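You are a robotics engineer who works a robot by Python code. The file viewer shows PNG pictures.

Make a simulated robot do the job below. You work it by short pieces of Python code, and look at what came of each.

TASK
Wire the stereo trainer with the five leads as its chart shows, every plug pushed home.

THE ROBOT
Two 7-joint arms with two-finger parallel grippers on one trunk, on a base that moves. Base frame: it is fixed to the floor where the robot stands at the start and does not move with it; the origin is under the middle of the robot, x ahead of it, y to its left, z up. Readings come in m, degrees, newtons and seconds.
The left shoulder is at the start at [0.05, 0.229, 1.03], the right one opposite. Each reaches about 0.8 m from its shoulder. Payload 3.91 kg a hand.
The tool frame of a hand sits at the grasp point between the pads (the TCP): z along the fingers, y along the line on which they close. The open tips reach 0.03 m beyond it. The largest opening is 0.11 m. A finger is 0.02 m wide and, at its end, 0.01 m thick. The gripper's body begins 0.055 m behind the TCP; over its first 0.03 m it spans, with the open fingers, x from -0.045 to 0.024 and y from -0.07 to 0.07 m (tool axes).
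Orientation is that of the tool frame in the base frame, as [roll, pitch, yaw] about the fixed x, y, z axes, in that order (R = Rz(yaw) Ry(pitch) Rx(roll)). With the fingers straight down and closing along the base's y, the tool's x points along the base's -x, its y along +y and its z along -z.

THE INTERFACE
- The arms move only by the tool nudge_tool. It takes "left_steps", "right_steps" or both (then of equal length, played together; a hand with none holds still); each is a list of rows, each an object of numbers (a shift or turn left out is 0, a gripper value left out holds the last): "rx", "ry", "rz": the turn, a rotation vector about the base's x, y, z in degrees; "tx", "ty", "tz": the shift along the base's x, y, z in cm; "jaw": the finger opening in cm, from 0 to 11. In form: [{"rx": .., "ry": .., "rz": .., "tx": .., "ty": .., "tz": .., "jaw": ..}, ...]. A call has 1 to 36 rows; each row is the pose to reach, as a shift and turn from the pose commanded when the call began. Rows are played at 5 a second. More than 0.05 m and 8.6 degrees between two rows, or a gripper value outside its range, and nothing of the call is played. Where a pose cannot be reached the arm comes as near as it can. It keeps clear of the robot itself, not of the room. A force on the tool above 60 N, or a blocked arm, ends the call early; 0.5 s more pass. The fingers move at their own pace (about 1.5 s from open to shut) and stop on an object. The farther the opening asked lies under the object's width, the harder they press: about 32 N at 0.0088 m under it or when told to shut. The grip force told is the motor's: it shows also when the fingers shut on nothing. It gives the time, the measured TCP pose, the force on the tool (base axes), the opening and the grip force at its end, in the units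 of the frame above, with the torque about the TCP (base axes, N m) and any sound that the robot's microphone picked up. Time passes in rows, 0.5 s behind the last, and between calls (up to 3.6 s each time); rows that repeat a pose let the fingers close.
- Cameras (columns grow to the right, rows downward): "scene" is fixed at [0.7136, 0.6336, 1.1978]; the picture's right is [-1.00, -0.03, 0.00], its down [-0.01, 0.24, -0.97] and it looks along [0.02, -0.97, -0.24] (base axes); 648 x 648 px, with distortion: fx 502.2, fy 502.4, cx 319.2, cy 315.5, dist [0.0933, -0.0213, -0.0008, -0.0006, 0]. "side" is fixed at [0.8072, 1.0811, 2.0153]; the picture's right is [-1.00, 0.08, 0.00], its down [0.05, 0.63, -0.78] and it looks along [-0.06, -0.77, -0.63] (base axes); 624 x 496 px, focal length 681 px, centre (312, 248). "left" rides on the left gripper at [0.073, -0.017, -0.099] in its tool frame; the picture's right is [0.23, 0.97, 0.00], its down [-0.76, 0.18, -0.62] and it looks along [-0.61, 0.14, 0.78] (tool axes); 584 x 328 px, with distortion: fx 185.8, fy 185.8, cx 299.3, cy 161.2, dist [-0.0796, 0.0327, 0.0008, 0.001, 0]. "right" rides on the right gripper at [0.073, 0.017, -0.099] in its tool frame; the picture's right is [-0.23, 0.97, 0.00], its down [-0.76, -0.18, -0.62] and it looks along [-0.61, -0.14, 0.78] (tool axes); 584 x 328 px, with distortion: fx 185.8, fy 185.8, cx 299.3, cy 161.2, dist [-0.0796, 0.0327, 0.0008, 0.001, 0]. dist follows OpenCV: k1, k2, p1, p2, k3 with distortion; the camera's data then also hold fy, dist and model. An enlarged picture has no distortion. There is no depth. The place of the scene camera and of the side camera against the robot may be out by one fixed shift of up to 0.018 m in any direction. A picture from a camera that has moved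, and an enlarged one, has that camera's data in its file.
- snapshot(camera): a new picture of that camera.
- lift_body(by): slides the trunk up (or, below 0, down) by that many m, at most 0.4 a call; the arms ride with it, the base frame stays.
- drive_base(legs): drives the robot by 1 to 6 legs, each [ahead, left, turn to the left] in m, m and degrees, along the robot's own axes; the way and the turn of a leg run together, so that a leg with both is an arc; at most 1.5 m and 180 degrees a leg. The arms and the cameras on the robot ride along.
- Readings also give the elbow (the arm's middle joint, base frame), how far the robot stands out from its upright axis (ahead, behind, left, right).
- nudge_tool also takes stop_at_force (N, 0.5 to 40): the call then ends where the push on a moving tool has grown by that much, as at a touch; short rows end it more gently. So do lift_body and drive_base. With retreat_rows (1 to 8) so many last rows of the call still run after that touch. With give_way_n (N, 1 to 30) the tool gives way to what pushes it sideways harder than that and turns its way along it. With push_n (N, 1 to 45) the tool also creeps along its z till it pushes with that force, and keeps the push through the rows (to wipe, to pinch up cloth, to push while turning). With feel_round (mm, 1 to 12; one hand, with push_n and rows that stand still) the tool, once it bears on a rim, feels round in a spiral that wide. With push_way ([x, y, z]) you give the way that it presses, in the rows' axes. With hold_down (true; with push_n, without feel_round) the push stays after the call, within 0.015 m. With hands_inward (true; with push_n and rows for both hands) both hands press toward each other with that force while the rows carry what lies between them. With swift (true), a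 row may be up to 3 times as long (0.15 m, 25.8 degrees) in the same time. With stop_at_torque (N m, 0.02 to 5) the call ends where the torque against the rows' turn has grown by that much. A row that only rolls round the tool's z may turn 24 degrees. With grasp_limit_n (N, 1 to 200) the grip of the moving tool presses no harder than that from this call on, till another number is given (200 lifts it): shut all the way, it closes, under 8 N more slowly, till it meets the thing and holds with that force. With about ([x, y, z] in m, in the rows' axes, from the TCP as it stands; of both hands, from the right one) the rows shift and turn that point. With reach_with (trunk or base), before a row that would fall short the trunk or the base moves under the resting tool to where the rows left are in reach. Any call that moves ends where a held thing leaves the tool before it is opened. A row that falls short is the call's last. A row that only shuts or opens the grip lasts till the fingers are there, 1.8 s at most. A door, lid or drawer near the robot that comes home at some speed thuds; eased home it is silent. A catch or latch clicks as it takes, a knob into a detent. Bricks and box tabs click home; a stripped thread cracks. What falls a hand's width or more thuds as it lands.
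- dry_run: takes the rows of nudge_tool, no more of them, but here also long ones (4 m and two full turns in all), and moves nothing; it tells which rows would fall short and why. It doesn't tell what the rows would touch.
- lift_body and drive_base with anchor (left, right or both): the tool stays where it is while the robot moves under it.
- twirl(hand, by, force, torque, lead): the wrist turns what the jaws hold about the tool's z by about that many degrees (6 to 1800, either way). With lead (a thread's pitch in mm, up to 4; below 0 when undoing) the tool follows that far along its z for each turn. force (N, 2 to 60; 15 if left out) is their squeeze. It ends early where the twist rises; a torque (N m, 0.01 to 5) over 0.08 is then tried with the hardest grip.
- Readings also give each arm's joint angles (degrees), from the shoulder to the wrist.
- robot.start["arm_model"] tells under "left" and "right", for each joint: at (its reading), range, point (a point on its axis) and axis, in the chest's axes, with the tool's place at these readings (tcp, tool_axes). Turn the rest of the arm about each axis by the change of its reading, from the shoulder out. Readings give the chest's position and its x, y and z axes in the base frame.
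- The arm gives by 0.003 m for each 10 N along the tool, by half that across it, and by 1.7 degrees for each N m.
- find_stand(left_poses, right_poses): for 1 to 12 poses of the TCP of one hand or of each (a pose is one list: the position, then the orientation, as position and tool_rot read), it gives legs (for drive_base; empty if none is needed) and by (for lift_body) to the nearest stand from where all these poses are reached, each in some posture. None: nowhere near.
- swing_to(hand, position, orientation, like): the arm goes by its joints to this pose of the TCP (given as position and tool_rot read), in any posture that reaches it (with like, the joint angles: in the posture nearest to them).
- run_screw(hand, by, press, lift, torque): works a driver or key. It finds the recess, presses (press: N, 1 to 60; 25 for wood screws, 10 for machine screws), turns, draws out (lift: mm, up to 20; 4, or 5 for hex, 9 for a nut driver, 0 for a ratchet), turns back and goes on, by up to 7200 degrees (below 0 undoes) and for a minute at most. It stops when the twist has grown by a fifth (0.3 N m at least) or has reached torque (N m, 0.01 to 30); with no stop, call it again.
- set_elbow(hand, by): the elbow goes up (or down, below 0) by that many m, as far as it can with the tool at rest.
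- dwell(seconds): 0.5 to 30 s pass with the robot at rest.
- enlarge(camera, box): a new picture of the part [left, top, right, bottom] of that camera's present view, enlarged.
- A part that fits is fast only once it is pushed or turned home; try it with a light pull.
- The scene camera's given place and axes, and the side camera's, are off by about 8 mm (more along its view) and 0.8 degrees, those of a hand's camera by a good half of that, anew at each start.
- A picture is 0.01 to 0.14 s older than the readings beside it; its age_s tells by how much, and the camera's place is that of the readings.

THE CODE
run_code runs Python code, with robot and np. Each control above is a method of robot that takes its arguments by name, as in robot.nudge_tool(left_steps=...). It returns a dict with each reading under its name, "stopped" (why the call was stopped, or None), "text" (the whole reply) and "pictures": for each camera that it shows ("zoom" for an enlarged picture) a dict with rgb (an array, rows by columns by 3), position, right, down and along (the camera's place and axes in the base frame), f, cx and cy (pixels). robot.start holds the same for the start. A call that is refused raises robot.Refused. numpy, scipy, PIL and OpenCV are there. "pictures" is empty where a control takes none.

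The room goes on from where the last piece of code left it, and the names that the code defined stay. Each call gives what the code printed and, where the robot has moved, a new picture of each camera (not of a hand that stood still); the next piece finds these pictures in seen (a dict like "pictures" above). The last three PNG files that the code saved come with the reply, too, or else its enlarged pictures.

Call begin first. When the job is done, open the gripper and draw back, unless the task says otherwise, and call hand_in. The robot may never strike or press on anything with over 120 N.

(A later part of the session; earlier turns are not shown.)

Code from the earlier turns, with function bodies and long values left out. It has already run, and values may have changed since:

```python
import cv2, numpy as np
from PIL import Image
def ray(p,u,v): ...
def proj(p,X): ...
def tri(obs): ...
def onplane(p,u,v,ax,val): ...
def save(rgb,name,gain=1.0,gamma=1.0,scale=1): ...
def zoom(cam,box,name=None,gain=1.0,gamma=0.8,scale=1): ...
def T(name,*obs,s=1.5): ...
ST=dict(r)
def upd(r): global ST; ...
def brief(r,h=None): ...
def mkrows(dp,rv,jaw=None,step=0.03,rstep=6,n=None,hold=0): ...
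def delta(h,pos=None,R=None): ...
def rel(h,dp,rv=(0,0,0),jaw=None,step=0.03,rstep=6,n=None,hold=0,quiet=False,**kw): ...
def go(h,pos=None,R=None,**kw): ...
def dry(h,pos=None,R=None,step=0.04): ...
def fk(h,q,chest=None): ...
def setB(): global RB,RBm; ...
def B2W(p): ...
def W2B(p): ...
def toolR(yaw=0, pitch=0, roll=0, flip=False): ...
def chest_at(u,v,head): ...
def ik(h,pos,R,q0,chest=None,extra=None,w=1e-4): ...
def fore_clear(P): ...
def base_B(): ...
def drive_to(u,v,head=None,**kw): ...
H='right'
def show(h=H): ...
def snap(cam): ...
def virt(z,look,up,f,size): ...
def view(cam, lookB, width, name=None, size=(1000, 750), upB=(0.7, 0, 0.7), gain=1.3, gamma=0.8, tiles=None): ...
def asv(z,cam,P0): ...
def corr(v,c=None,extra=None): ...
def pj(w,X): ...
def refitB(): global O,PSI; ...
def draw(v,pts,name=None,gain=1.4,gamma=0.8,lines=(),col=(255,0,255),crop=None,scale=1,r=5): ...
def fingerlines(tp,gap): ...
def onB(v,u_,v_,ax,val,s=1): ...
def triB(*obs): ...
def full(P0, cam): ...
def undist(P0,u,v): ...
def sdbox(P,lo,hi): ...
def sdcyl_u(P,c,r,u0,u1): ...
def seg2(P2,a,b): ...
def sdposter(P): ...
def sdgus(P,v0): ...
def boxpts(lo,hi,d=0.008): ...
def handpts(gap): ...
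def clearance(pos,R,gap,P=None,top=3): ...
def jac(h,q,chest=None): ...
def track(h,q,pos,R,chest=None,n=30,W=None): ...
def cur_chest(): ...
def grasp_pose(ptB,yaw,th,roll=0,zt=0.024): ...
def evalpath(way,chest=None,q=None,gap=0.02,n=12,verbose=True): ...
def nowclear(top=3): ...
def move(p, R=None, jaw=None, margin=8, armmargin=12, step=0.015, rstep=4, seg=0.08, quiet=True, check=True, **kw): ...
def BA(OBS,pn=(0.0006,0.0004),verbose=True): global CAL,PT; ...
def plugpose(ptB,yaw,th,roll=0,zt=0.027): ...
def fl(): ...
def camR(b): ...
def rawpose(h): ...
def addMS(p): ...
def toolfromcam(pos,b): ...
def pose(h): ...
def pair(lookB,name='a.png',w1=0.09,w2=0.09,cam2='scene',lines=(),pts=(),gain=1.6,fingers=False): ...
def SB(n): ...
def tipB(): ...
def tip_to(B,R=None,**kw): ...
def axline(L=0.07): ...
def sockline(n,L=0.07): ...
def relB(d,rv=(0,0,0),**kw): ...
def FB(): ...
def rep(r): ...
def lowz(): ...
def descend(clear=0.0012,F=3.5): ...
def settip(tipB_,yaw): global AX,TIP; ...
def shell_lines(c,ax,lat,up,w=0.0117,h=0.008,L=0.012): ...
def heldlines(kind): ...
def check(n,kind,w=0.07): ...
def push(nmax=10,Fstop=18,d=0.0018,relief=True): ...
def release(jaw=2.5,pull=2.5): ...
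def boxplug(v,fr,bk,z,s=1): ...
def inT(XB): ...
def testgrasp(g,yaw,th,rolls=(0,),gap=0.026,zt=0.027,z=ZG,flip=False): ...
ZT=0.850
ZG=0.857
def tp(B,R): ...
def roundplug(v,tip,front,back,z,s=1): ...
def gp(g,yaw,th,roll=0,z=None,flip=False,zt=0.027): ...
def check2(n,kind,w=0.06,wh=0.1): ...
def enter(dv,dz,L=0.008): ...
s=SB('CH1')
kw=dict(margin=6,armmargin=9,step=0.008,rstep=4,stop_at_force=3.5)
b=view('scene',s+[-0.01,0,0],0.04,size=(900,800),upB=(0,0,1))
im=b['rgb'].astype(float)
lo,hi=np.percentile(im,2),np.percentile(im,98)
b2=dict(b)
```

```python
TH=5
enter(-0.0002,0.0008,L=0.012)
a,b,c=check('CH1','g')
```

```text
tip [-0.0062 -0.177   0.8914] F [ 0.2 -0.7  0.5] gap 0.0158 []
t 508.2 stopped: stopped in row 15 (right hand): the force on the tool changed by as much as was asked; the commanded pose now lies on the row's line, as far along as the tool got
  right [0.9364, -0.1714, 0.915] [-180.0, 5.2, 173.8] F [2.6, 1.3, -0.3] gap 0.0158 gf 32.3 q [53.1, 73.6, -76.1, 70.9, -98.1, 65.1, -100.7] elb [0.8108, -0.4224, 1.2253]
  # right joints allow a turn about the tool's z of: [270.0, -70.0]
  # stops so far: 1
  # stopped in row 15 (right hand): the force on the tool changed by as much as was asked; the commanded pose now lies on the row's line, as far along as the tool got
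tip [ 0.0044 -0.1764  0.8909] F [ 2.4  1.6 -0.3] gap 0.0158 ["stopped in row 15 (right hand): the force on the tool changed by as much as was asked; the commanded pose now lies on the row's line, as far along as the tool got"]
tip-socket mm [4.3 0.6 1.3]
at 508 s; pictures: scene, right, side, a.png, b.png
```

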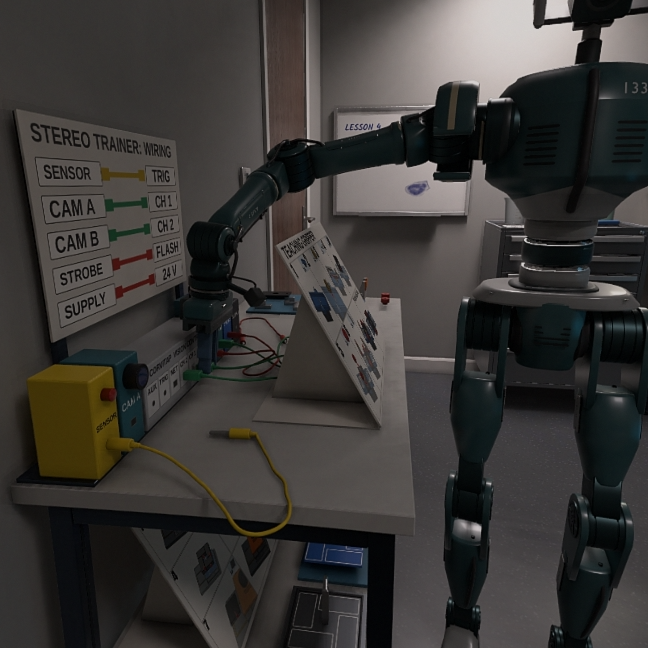

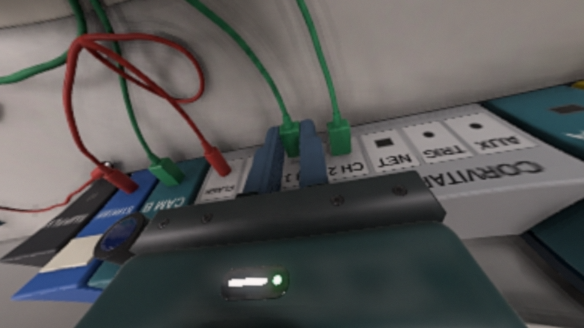

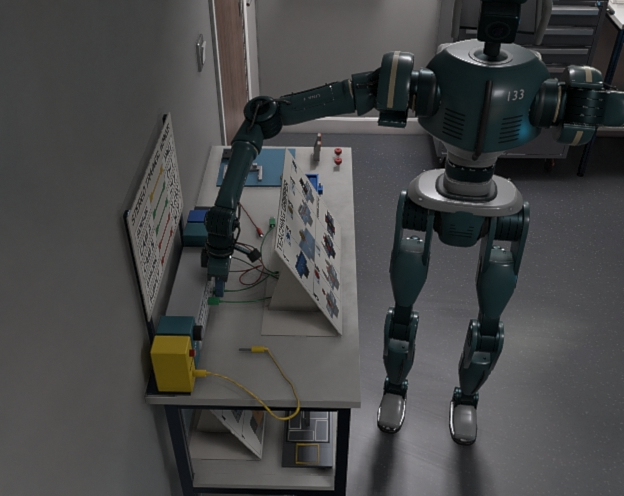

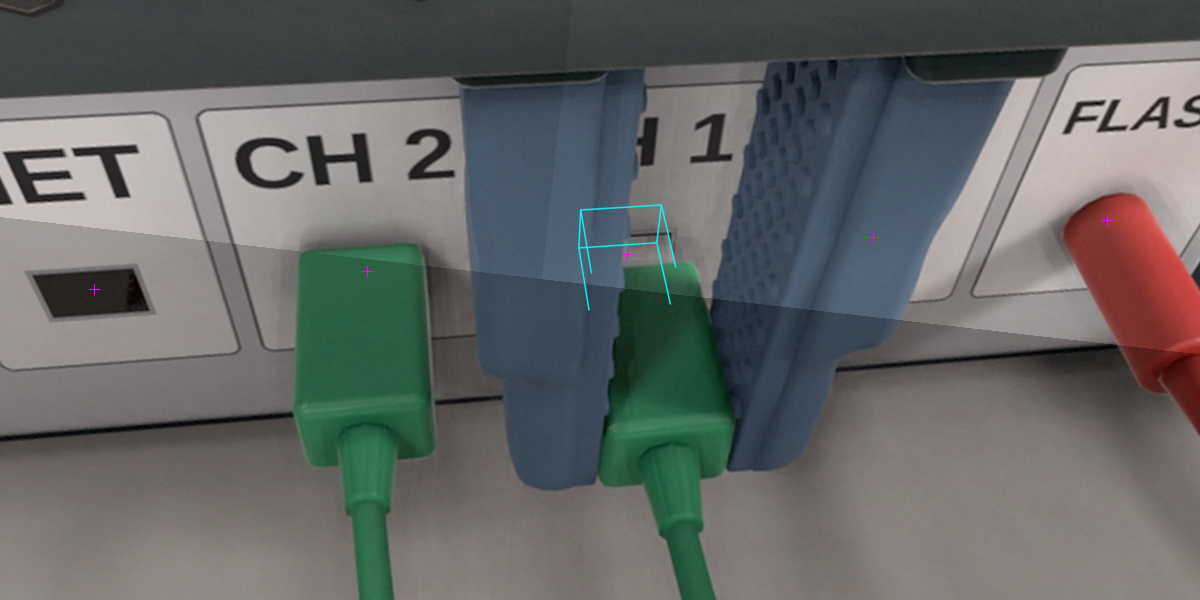

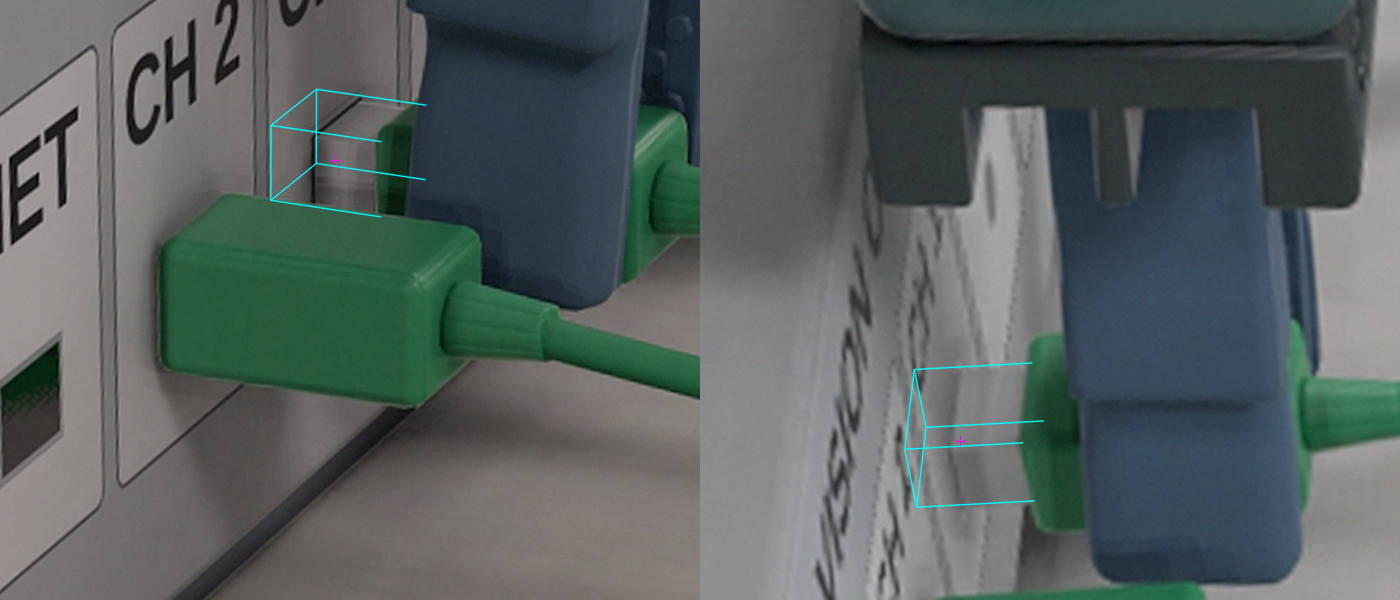

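```python
sn=push(12,d=0.002); print(sn)
a,b,c=check('CH1','g')
```

```text
tip [ 0.0044 -0.1766  0.8905] F [0.5 2.  0.6] gap 0.0158 []
tip [ 0.0055 -0.1764  0.8904] F [-4.6  1.6  0.1] gap 0.0158 []
tip [ 0.0054 -0.1759  0.892 ] F [-6.8  0.7  1.1] gap 0.0158 []
tip [ 0.0062 -0.177   0.8899] F [-7.6  1.5  1.3] gap 0.0158 []
tip [ 0.0059 -0.1769  0.8907] F [-9.8  2.   1.4] gap 0.0158 []
tip [ 0.0073 -0.1773  0.8913] F [-11.    0.2   1.4] gap 0.0158 []
tip [ 0.0107 -0.1766  0.8906] F [-9.5  0.6  0.9] gap 0.0158 ['heard: snap']
tip [ 0.0116 -0.1769  0.8911] F [-13.3  -0.2   0.1] gap 0.0158 []
tip [ 0.0117 -0.1769  0.8911] F [-17.6  -0.6   3.5] gap 0.0158 []
tip [ 0.012  -0.1766  0.8906] F [-20.2  -1.7   2.2] gap 0.0158 []
True
tip-socket mm [11.9  0.3  1.1]
at 517 s; pictures: scene, right, side, a.png, b.png
```

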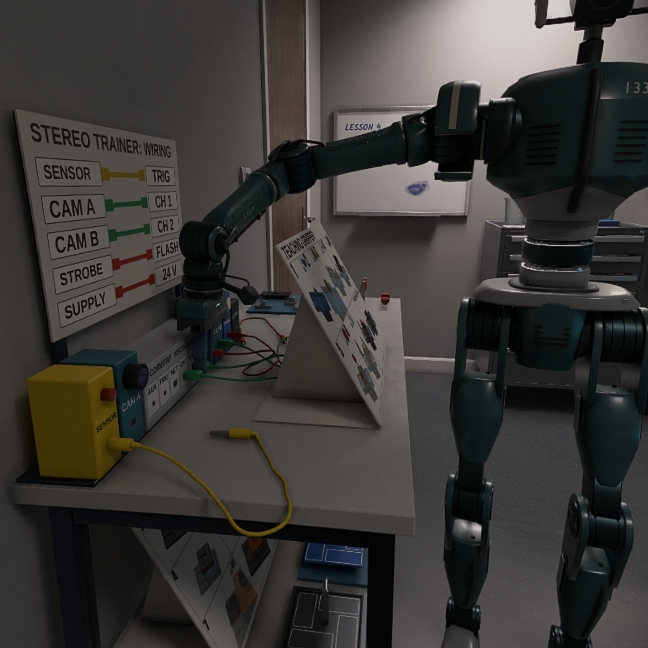

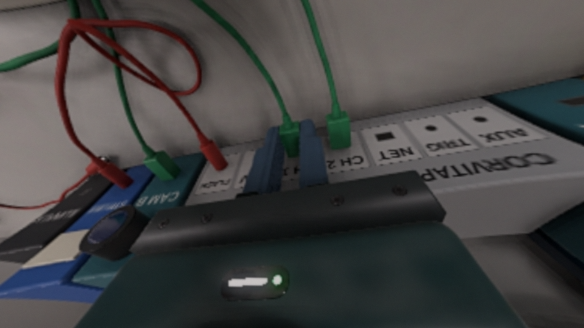

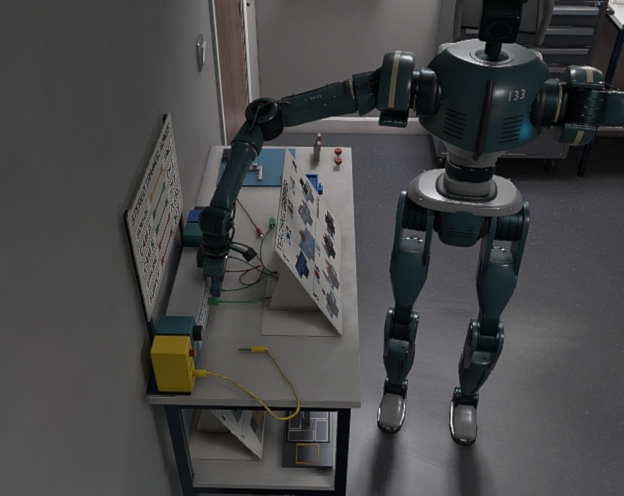

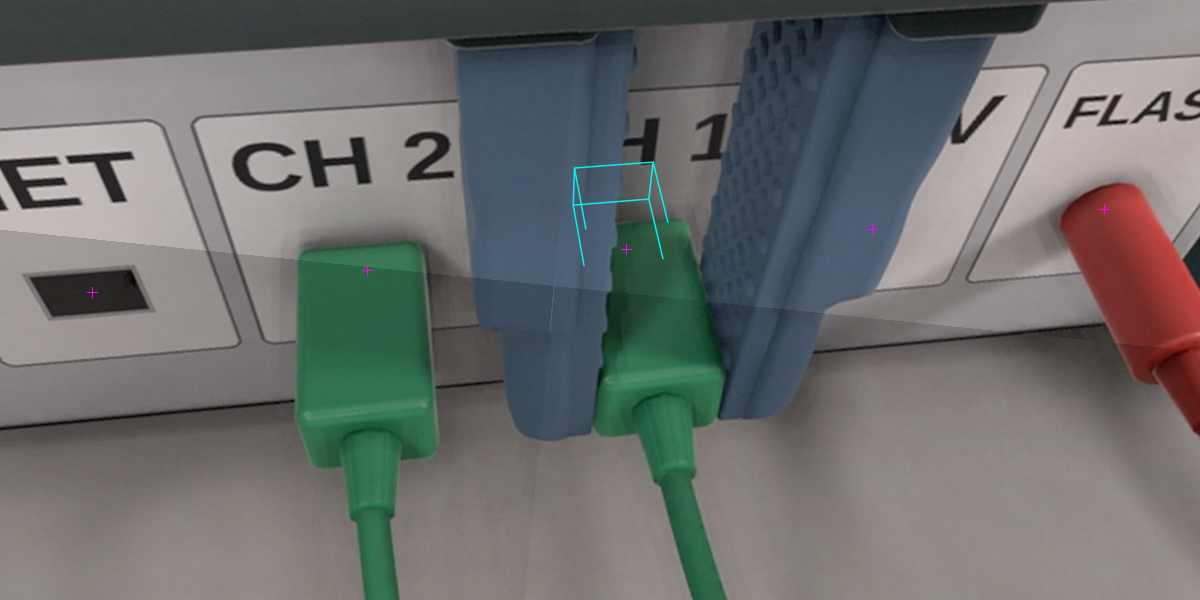

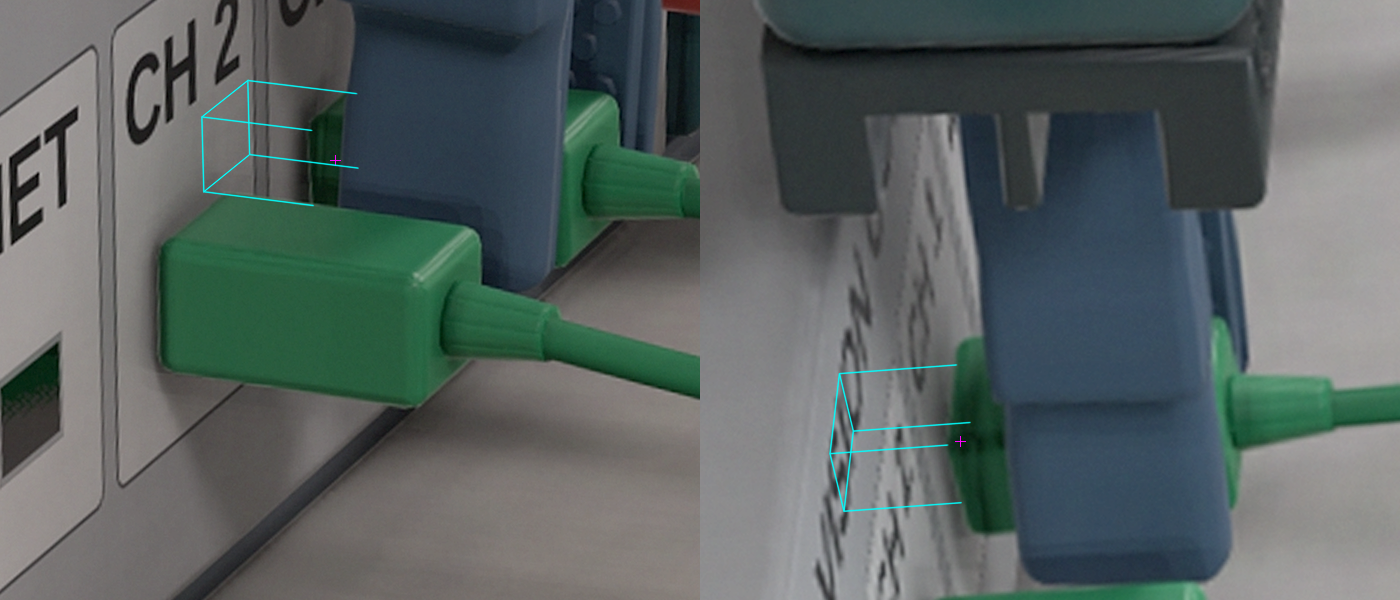

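```python
release(2.5)
p,R=pose(H); move(p+RBm@[-0.010,0,0.028],R,margin=0,step=0.008,stop_at_force=4)
move(B2W([-0.03,-0.19,1.03]),toolR(0,0),margin=6)
move(B2W([-0.06,-0.33,1.08]),toolR(-90,0),margin=8)
a=view('right',[-0.10,-0.43,0.855],0.25,'a.png',size=(1100,900),upB=(1,0,0))
b=view('scene',[-0.06,-0.22,0.88],0.25,'b.png',size=(1100,800),upB=(0,0,1))
```

```text
tip [ 0.0111 -0.1771  0.8911] F [-8.6 -0.   1.3] gap 0.0158 []
tip [ 0.0114 -0.1768  0.8908] F [-3.9  2.1  1.3] gap 0.0158 []
tip [ 0.0116 -0.1769  0.8907] F [ 1.3  2.3 -0.9] gap 0.0158 []
tip [ 0.0117 -0.1768  0.8909] F [ 1.9  1.3 -2.3] gap 0.0158 []
tip [ 0.0117 -0.1768  0.8908] F [ 4.6  2.2 -2.3] gap 0.0158 []
moved under pull mm -0.3
tip [ 0.0115 -0.1768  0.8906] F [ 1.2  3.2 -2.3] gap 0.0158 []
tip [ 0.0111 -0.1774  0.8949] F [0.4 0.2 0.2] gap 0.0247 []
at [-0.0293 -0.1771  0.942 ] err mm [ 1.6  0.4 -4.6] deg [0. 0. 0.] q [54.7, 76.1, -74.5, 74.4, -98.2, 68.5, -100.0] F [0.6, 0.0, -0.4] gap 0.0247 [(16.6, 'fingers', 'ctrl'), (34.5, 'camera', 'gusN')]
at [-0.0294 -0.1885  1.031 ] err mm [0.6 1.5 1. ] deg [ 0.1  0.2 -0.2] q [60.9, 82.2, -68.4, 78.3, -92.0, 82.0, -103.8] F [0.3, 0.3, -0.2] gap 0.0247 [(42.3, 'camera', 'poster'), (52.7, 'fingers', 'ctrl')]
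at [-0.0604 -0.3295  1.0807] err mm [-0.4  0.5  0.7] deg [-0.1  0.   0.1] q [59.4, 111.9, -72.8, 106.1, -82.3, 76.2, -14.6] F [0.1, -0.3, -0.4] gap 0.0247 [(56.2, 'body', 'poster'), (76.4, 'fingers', 'strobe')]
at 536 s; pictures: scene, right, side, a.png, b.png
```

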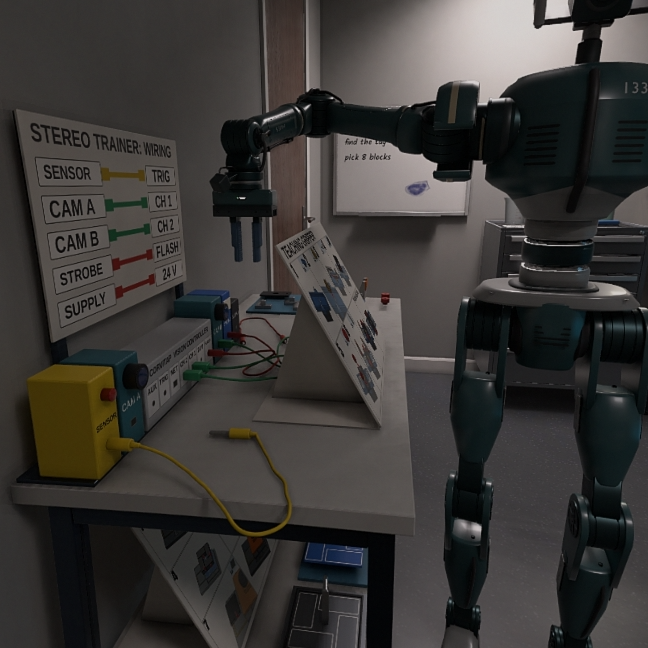

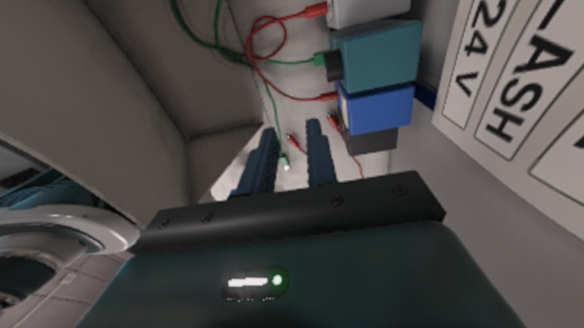

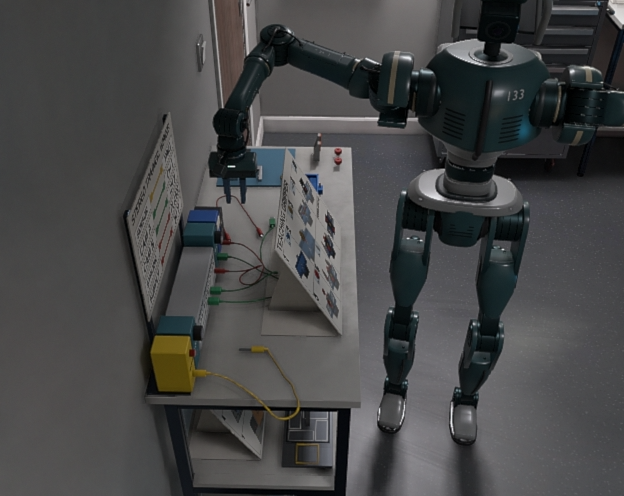

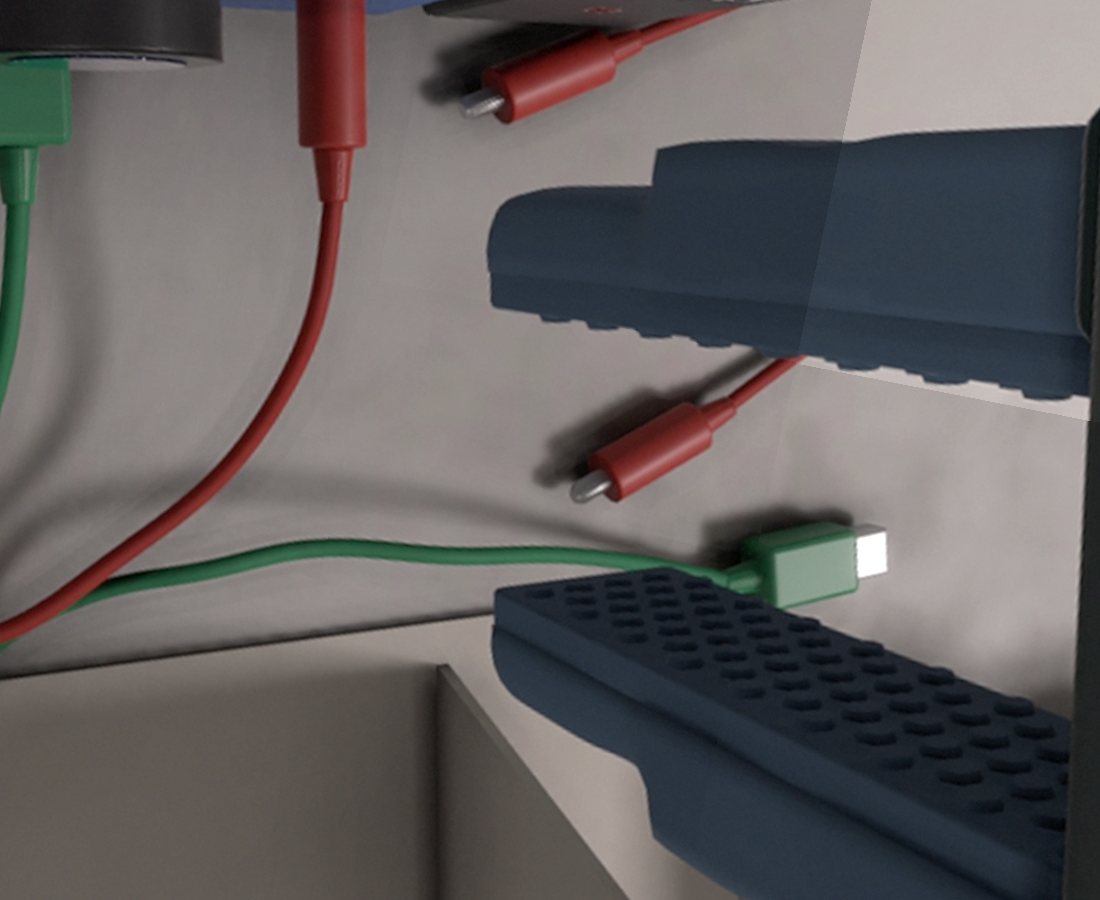

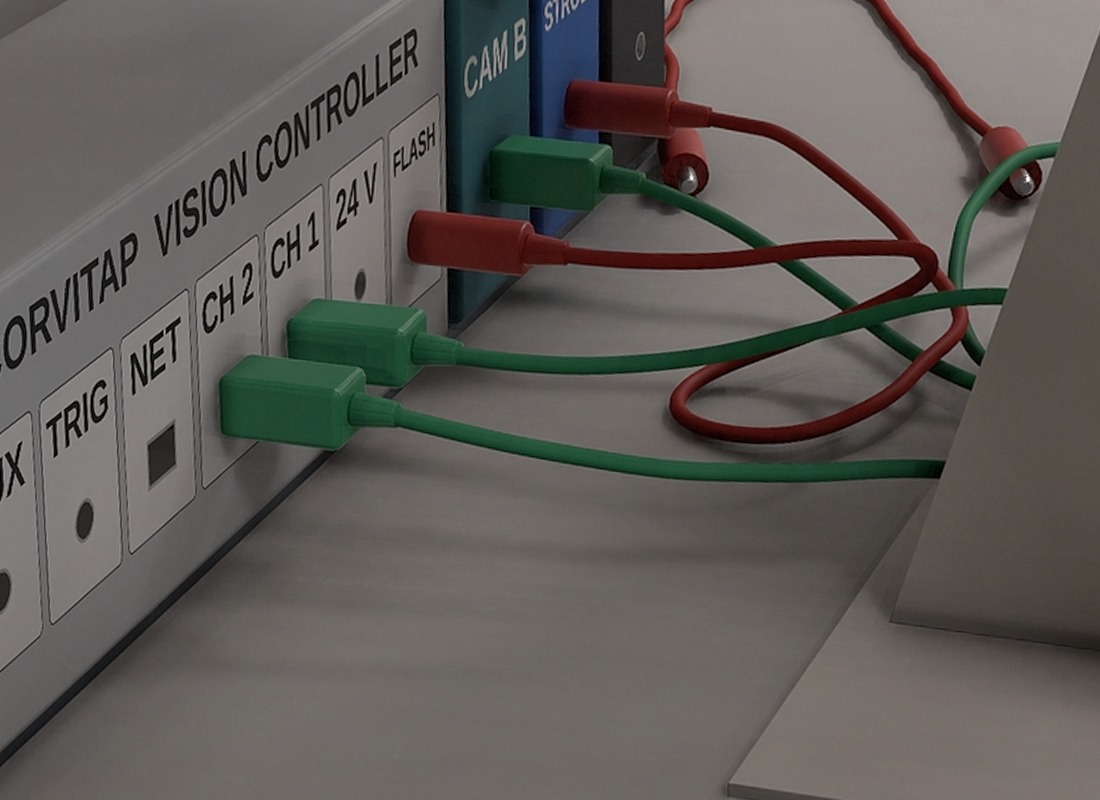

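```python
Fa,da,ya=boxplug(a,[(853,533),(859,588)],[(772,550),(776,609)],0.8635)
g=Fa-da*0.0175
for flip in(False,True):
  for th in (0,10,22):
    print('flip',flip)
    testgrasp(g,ya,th,rolls=(0,-8,8),flip=flip)
```

```text
front [-0.1304 -0.5128  0.8635] back [-0.1324 -0.4875  0.8635] len 0.0253 w 0.0147 yaw -85.3
flip False
-85.34532966884751 0 0 err 0.000 [  53.  115. -120.  114. -107.   26.   -9.] [(-1.5, 'body', 'parts'), (1.2, 'forearm', 'poster'), (6.0, 'wrist', 'poster')]
-85.34532966884751 0 -8 err 0.000 [  57.  114. -120.  108.  -82.   32.  -33.] [(5.6, 'body', 'parts'), (21.2, 'fingers', 'parts'), (22.7, 'forearm', 'poster')]
-85.34532966884751 0 8 err 0.000 [  58.  116. -125.  119. -135.   29.   15.] [(-18.2, 'wrist', 'poster'), (-13.5, 'forearm', 'poster'), (-9.7, 'body', 'parts')]
flip False
-85.34532966884751 10 0 err 0.000 [  48.  110. -112.  114. -109.   38.   -1.] [(-8.3, 'forearm', 'poster'), (4.6, 'wrist', 'poster'), (5.4, 'body', 'parts')]
-85.34532966884751 10 -8 err 0.000 [  50.  109. -112.  108.  -90.   41.  -21.] [(10.8, 'body', 'parts'), (15.4, 'forearm', 'poster'), (22.0, 'fingers', 'parts')]
-85.34532966884751 10 8 err 0.000 [  48.  109. -115.  119. -129.   40.   18.] [(-32.0, 'forearm', 'poster'), (-20.2, 'wrist', 'poster'), (-2.6, 'body', 'parts')]
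flip False
-85.34532966884751 22 0 err 0.000 [  43.  103. -104.  112. -107.   53.    3.] [(-8.3, 'forearm', 'poster'), (-6.7, 'wrist', 'gusF'), (3.3, 'forearm', 'gusF')]
-85.34532966884751 22 -8 err 0.000 [  44.  102. -104.  106.  -94.   54.  -12.] [(11.7, 'forearm', 'poster'), (19.2, 'wrist', 'gusF'), (22.3, 'fingers', 'parts')]
-85.34532966884751 22 8 err 0.000 [  42.  102. -105.  117. -121.   55.   18.] [(-30.2, 'wrist', 'gusF'), (-28.2, 'forearm', 'poster'), (-20.3, 'forearm', 'gusF')]
flip True
-85.34532966884751 0 0 err 0.000 [  57.  116. -122.  114. -107.   28.  170.] [(-1.5, 'body', 'parts'), (1.4, 'forearm', 'poster'), (6.0, 'wrist', 'poster')]
-85.34532966884751 0 -8 err 0.000 [  44.  111. -113.  108.  -76.   26.  145.] [(5.6, 'body', 'parts'), (21.2, 'fingers', 'parts'), (22.7, 'forearm', 'poster')]
-85.34532966884751 0 8 err 0.000 [  92.  134. -137.  119. -128.   50.  168.] [(-18.2, 'wrist', 'poster'), (-10.7, 'forearm', 'poster'), (-9.7, 'body', 'parts')]
flip True
-85.34532966884751 10 0 err 0.057 [  60.  116. -114.  108.  -97.   45.  159.] [(4.6, 'wrist', 'poster'), (5.9, 'body', 'parts'), (19.2, 'fingers', 'parts')]
-85.34532966884751 10 -8 err 0.000 [  49.  109. -111.  108.  -89.   40.  159.] [(10.8, 'body', 'parts'), (15.5, 'forearm', 'poster'), (22.0, 'fingers', 'parts')]
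-85.34532966884751 10 8 err 0.005 [ 100.  131. -140.  119. -131.   66.  172.] [(-29.0, 'forearm', 'poster'), (-20.2, 'wrist', 'poster'), (4.8, 'body', 'parts')]
flip True
-85.34532966884751 22 0 err 0.061 [  58.  107. -112.  104. -100.   57.  166.] [(-6.7, 'wrist', 'gusF'), (6.1, 'body', 'gusF'), (7.7, 'wrist', 'poster')]
-85.34532966884751 22 -8 err 0.000 [  50.  102. -109.  106.  -95.   55.  168.] [(6.3, 'body', 'gusF'), (11.3, 'forearm', 'poster'), (19.2, 'wrist', 'gusF')]
-85.34532966884751 22 8 err 0.136 [  76.  131. -117.  115. -114.   70.  158.] [(-30.2, 'wrist', 'gusF'), (-15.6, 'wrist', 'poster'), (6.2, 'body', 'gusF')]
at 536 s; pictures: none, as the robot has not moved
```

```python
testgrasp(g,ya,12,rolls=(-10,-12))
p,R=gp(g,ya,12,roll=-11,z=ZG+0.003)
move(B2W([-0.075,-0.47,1.02]),R,jaw=2.7,margin=8)
move(p+R.apply([0,0,-0.05]),R,margin=8,step=0.01,stop_at_force=4)
a=view('right',[g[0],g[1],0.857],0.12,size=(900,900),upB=(1,0,0))
draw(a,[B2W(Fa),B2W(Fa-da*0.027)],'a.png',gain=1.3)
b=view('side',[-0.12,-0.47,1.05],0.4,'b.png',size=(900,900),upB=(0,-1,0.5))
```

```text
-85.34532966884751 12 -10 err 0.000 [  49.  107. -111.  106.  -87.   44.  -23.] [(14.5, 'body', 'parts'), (19.7, 'forearm', 'poster'), (22.1, 'fingers', 'parts')]
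-85.34532966884751 12 -12 err 0.000 [  50.  107. -111.  104.  -83.   45.  -27.] [(16.6, 'body', 'parts'), (22.2, 'fingers', 'parts'), (24.7, 'forearm', 'poster')]
at [-0.0748 -0.4695  1.0198] err mm [ 0.2  0.5 -0.2] deg [ 0.2 -0.4 -0.2] q [56.4, 121.5, -91.2, 106.7, -77.9, 72.1, -34.2] F [0.3, 0.7, -0.3] gap 0.027 [(52.5, 'body', 'poster'), (66.9, 'fingers', 'supply')]
at [-0.1173 -0.478   0.9324] err mm [ 1.5  0.2 -1.5] deg [ 0.1  0.  -0. ] q [54.5, 114.1, -105.5, 109.3, -84.2, 55.3, -26.5] F [0.1, -0.7, -0.1] gap 0.027 [(35.6, 'fingers', 'parts'), (36.1, 'wrist', 'poster')]
at 544 s; pictures: scene, right, side, a.png, b.png
```

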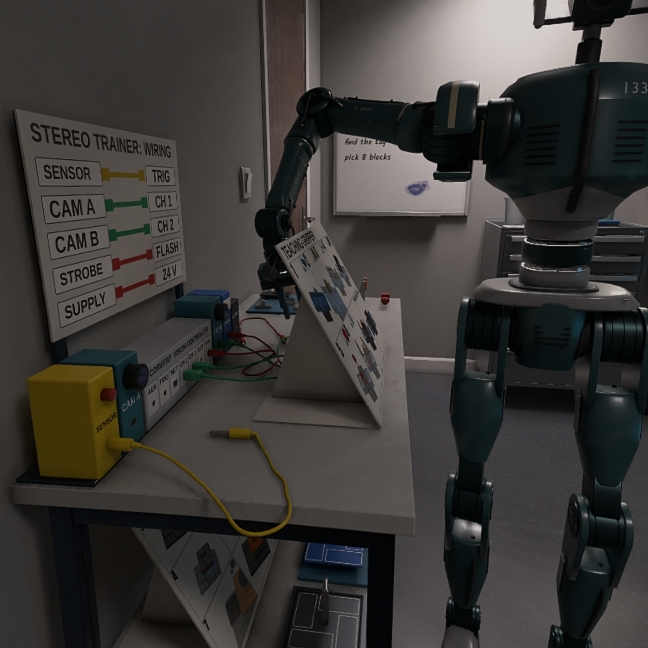

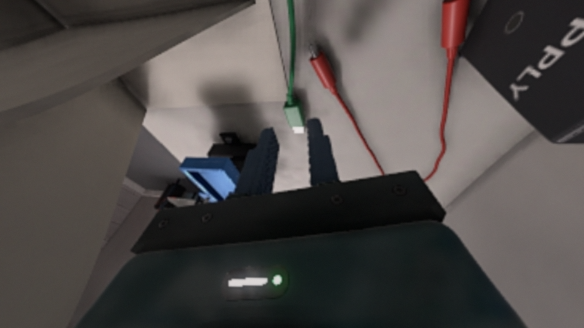

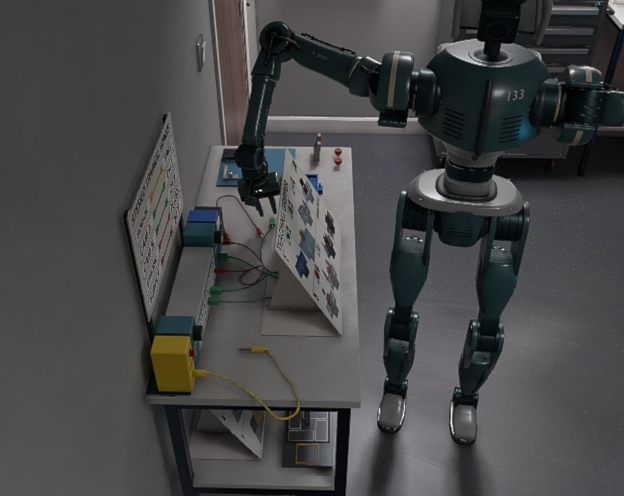

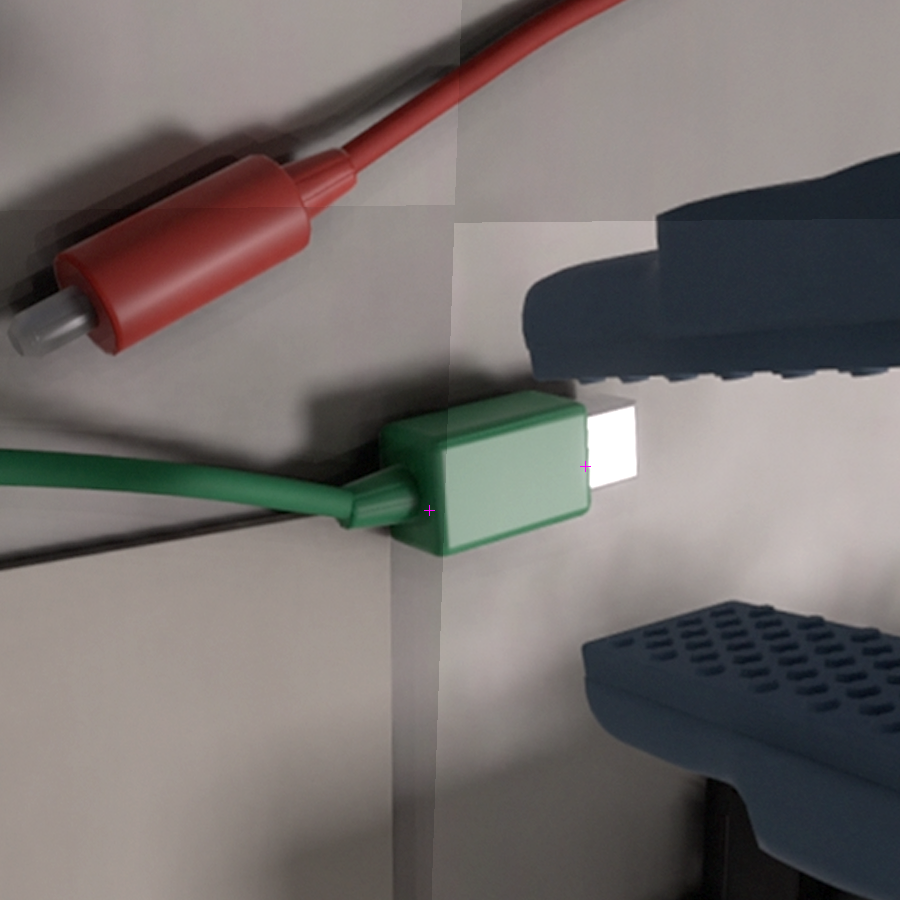

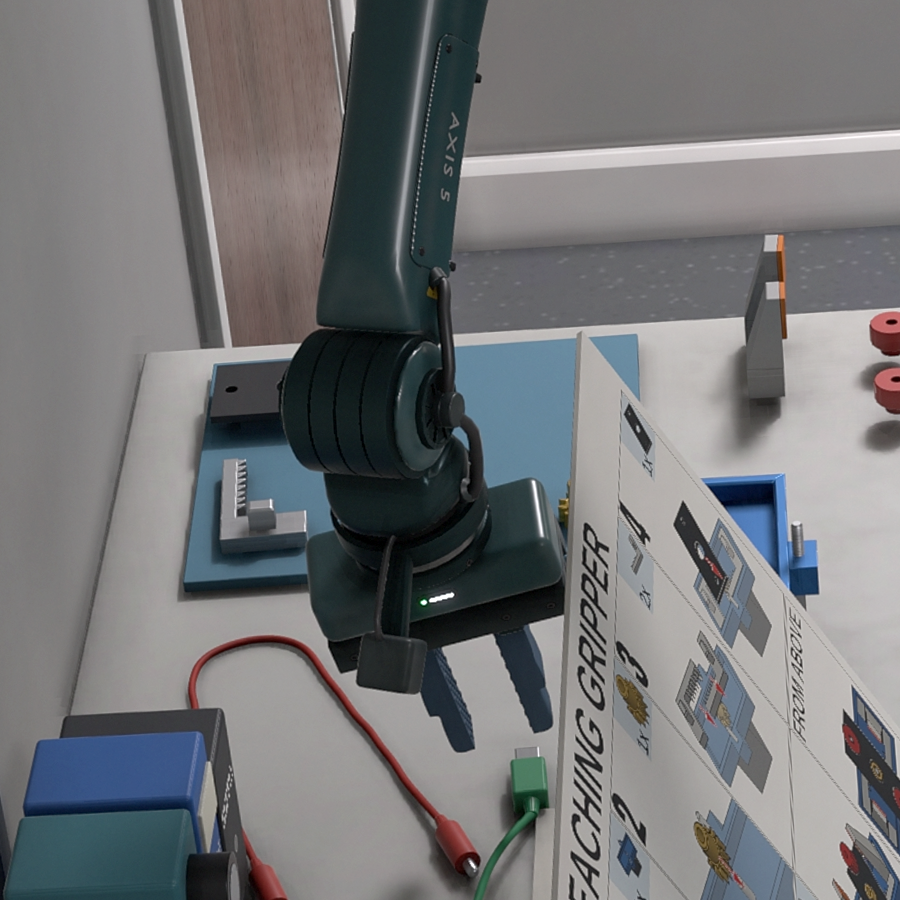

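```python
Fa,da,ya=boxplug(a,[(587,405),(590,512)],[(442,440),(444,556)],0.8635)
g=Fa-da*0.014
p,R=gp(g,ya,12,roll=-11,z=ZG+0.003)
move(p+R.apply([0,0,-0.010]),R,margin=8,step=0.008,stop_at_force=3.5)
d=lowz()-(ZT+0.0015); print(d)
r=rel(H,R.apply([0,0,1])*d/abs(R.apply([0,0,1])[2]),n=6,stop_at_force=3.5,quiet=True)
print('low',lowz(),FB(),'grip point',W2B(pose(H)[0]+pose(H)[1].apply([0,0,0.027])),g,nowclear(3))
a=view('right',[g[0],g[1],0.857],0.10,'a.png',size=(900,900),upB=(1,0,0))
```

```text
front [-0.1294 -0.5134  0.8635] back [-0.1313 -0.4882  0.8635] len 0.0253 w 0.0156 yaw -85.6
at [-0.1217 -0.4926  0.895 ] err mm [ 2.5 -1.4 -0.5] deg [0.1 0.1 0.1] q [52.8, 109.7, -111.7, 106.3, -84.8, 47.3, -26.2] F [-0.4, 0.3, 0.3] gap 0.027 [(26.2, 'fingers', 'parts'), (26.4, 'body', 'parts')]
0.008395385352874318
low 0.8513785426188811 [ 0.7 -0.6  0.5] grip point [-0.1298 -0.4992  0.8606] [-0.1305 -0.4995  0.8635] [(17.3, 'body', 'parts'), (22.6, 'fingers', 'parts'), (23.2, 'forearm', 'poster')]
at 548 s; pictures: scene, right, side, a.png
```

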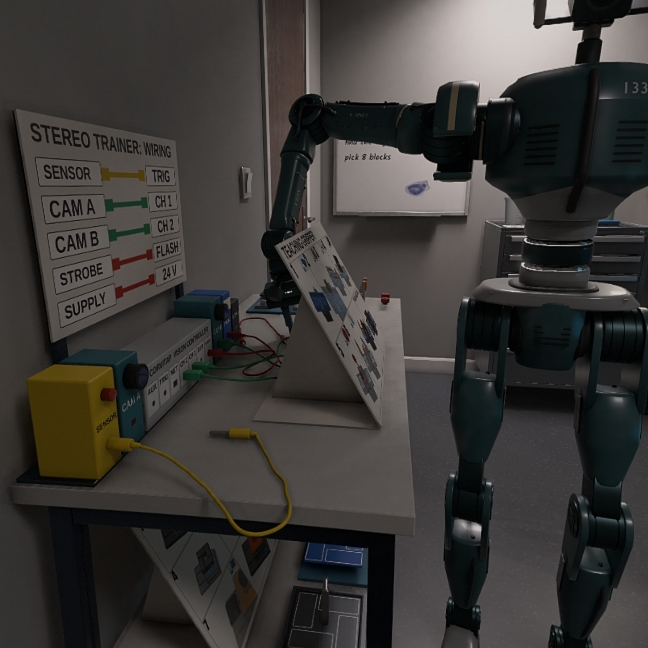

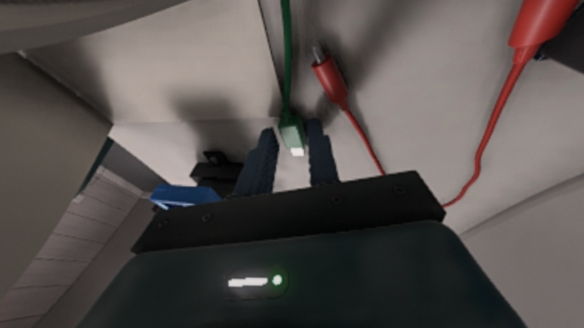

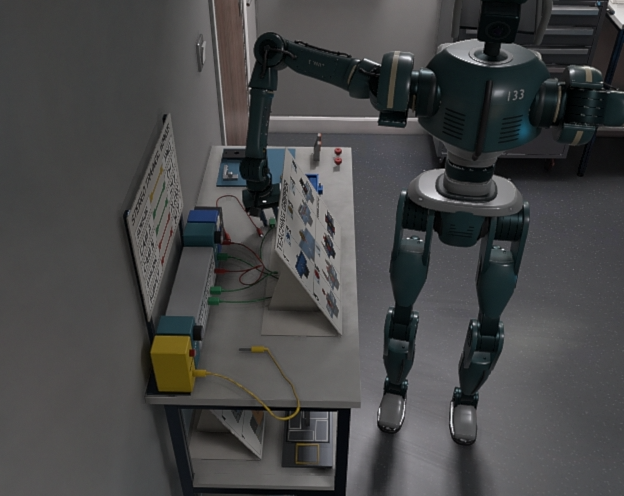

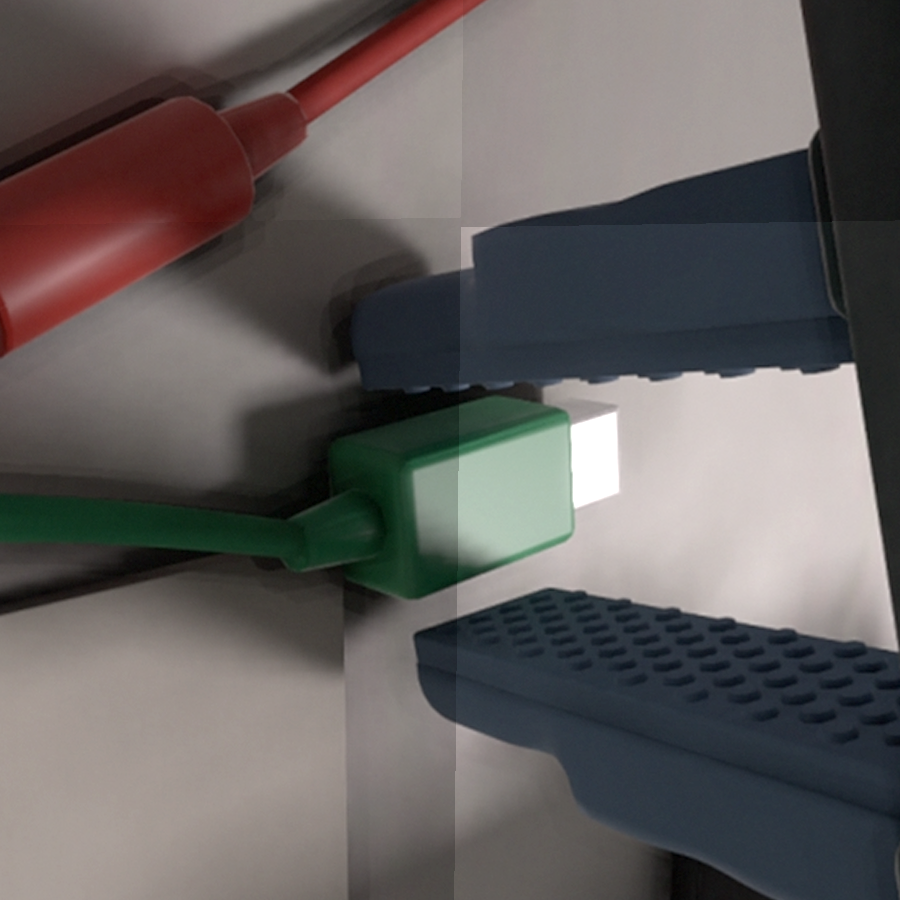

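```python
r=rel(H,[0,0,0],jaw=1.35,n=1,hold=4,quiet=True); print(ST[H+'_finger_gap'],FB(),lowz())
p,R=pose(H)
move(p+[0,0,0.006],R,margin=5,step=0.003,stop_at_force=4)
g2=np.array([-0.103,-0.520,0])
p2,R2=gp(g2,ya,12,roll=0,z=0.8606+0.006)
move(p2,R2,margin=8,step=0.006,rstep=3,stop_at_force=4)
a=view('right',[g2[0],g2[1],0.857],0.10,'a.png',size=(900,900),upB=(1,0,0))
b=view('side',[g2[0],g2[1],0.86],0.1,'b.png',size=(800,800),upB=(0,-1,0.5))
```

```text
0.0173 [ 0.3  0.4 -0.4] 0.8517203698903328
at [-0.1255 -0.4934  0.8915] err mm [ 0.3 -0.6 -0.4] deg [ 0.   0.1 -0. ] q [52.2, 109.1, -111.8, 106.5, -85.5, 46.8, -25.1] F [0.1, 0.6, -0.4] gap 0.0173 [(22.1, 'body', 'parts'), (24.3, 'forearm', 'poster')]
at [-0.1046 -0.514   0.8944] err mm [-1.2  0.4  1.4] deg [0.2 0.  0.1] q [51.4, 112.9, -114.2, 110.4, -102.6, 40.3, -11.6] F [0.0, 1.3, 1.0] gap 0.0173 [(14.3, 'forearm', 'poster'), (16.6, 'body', 'parts')]
at 552 s; pictures: scene, right, side, a.png, b.png
```

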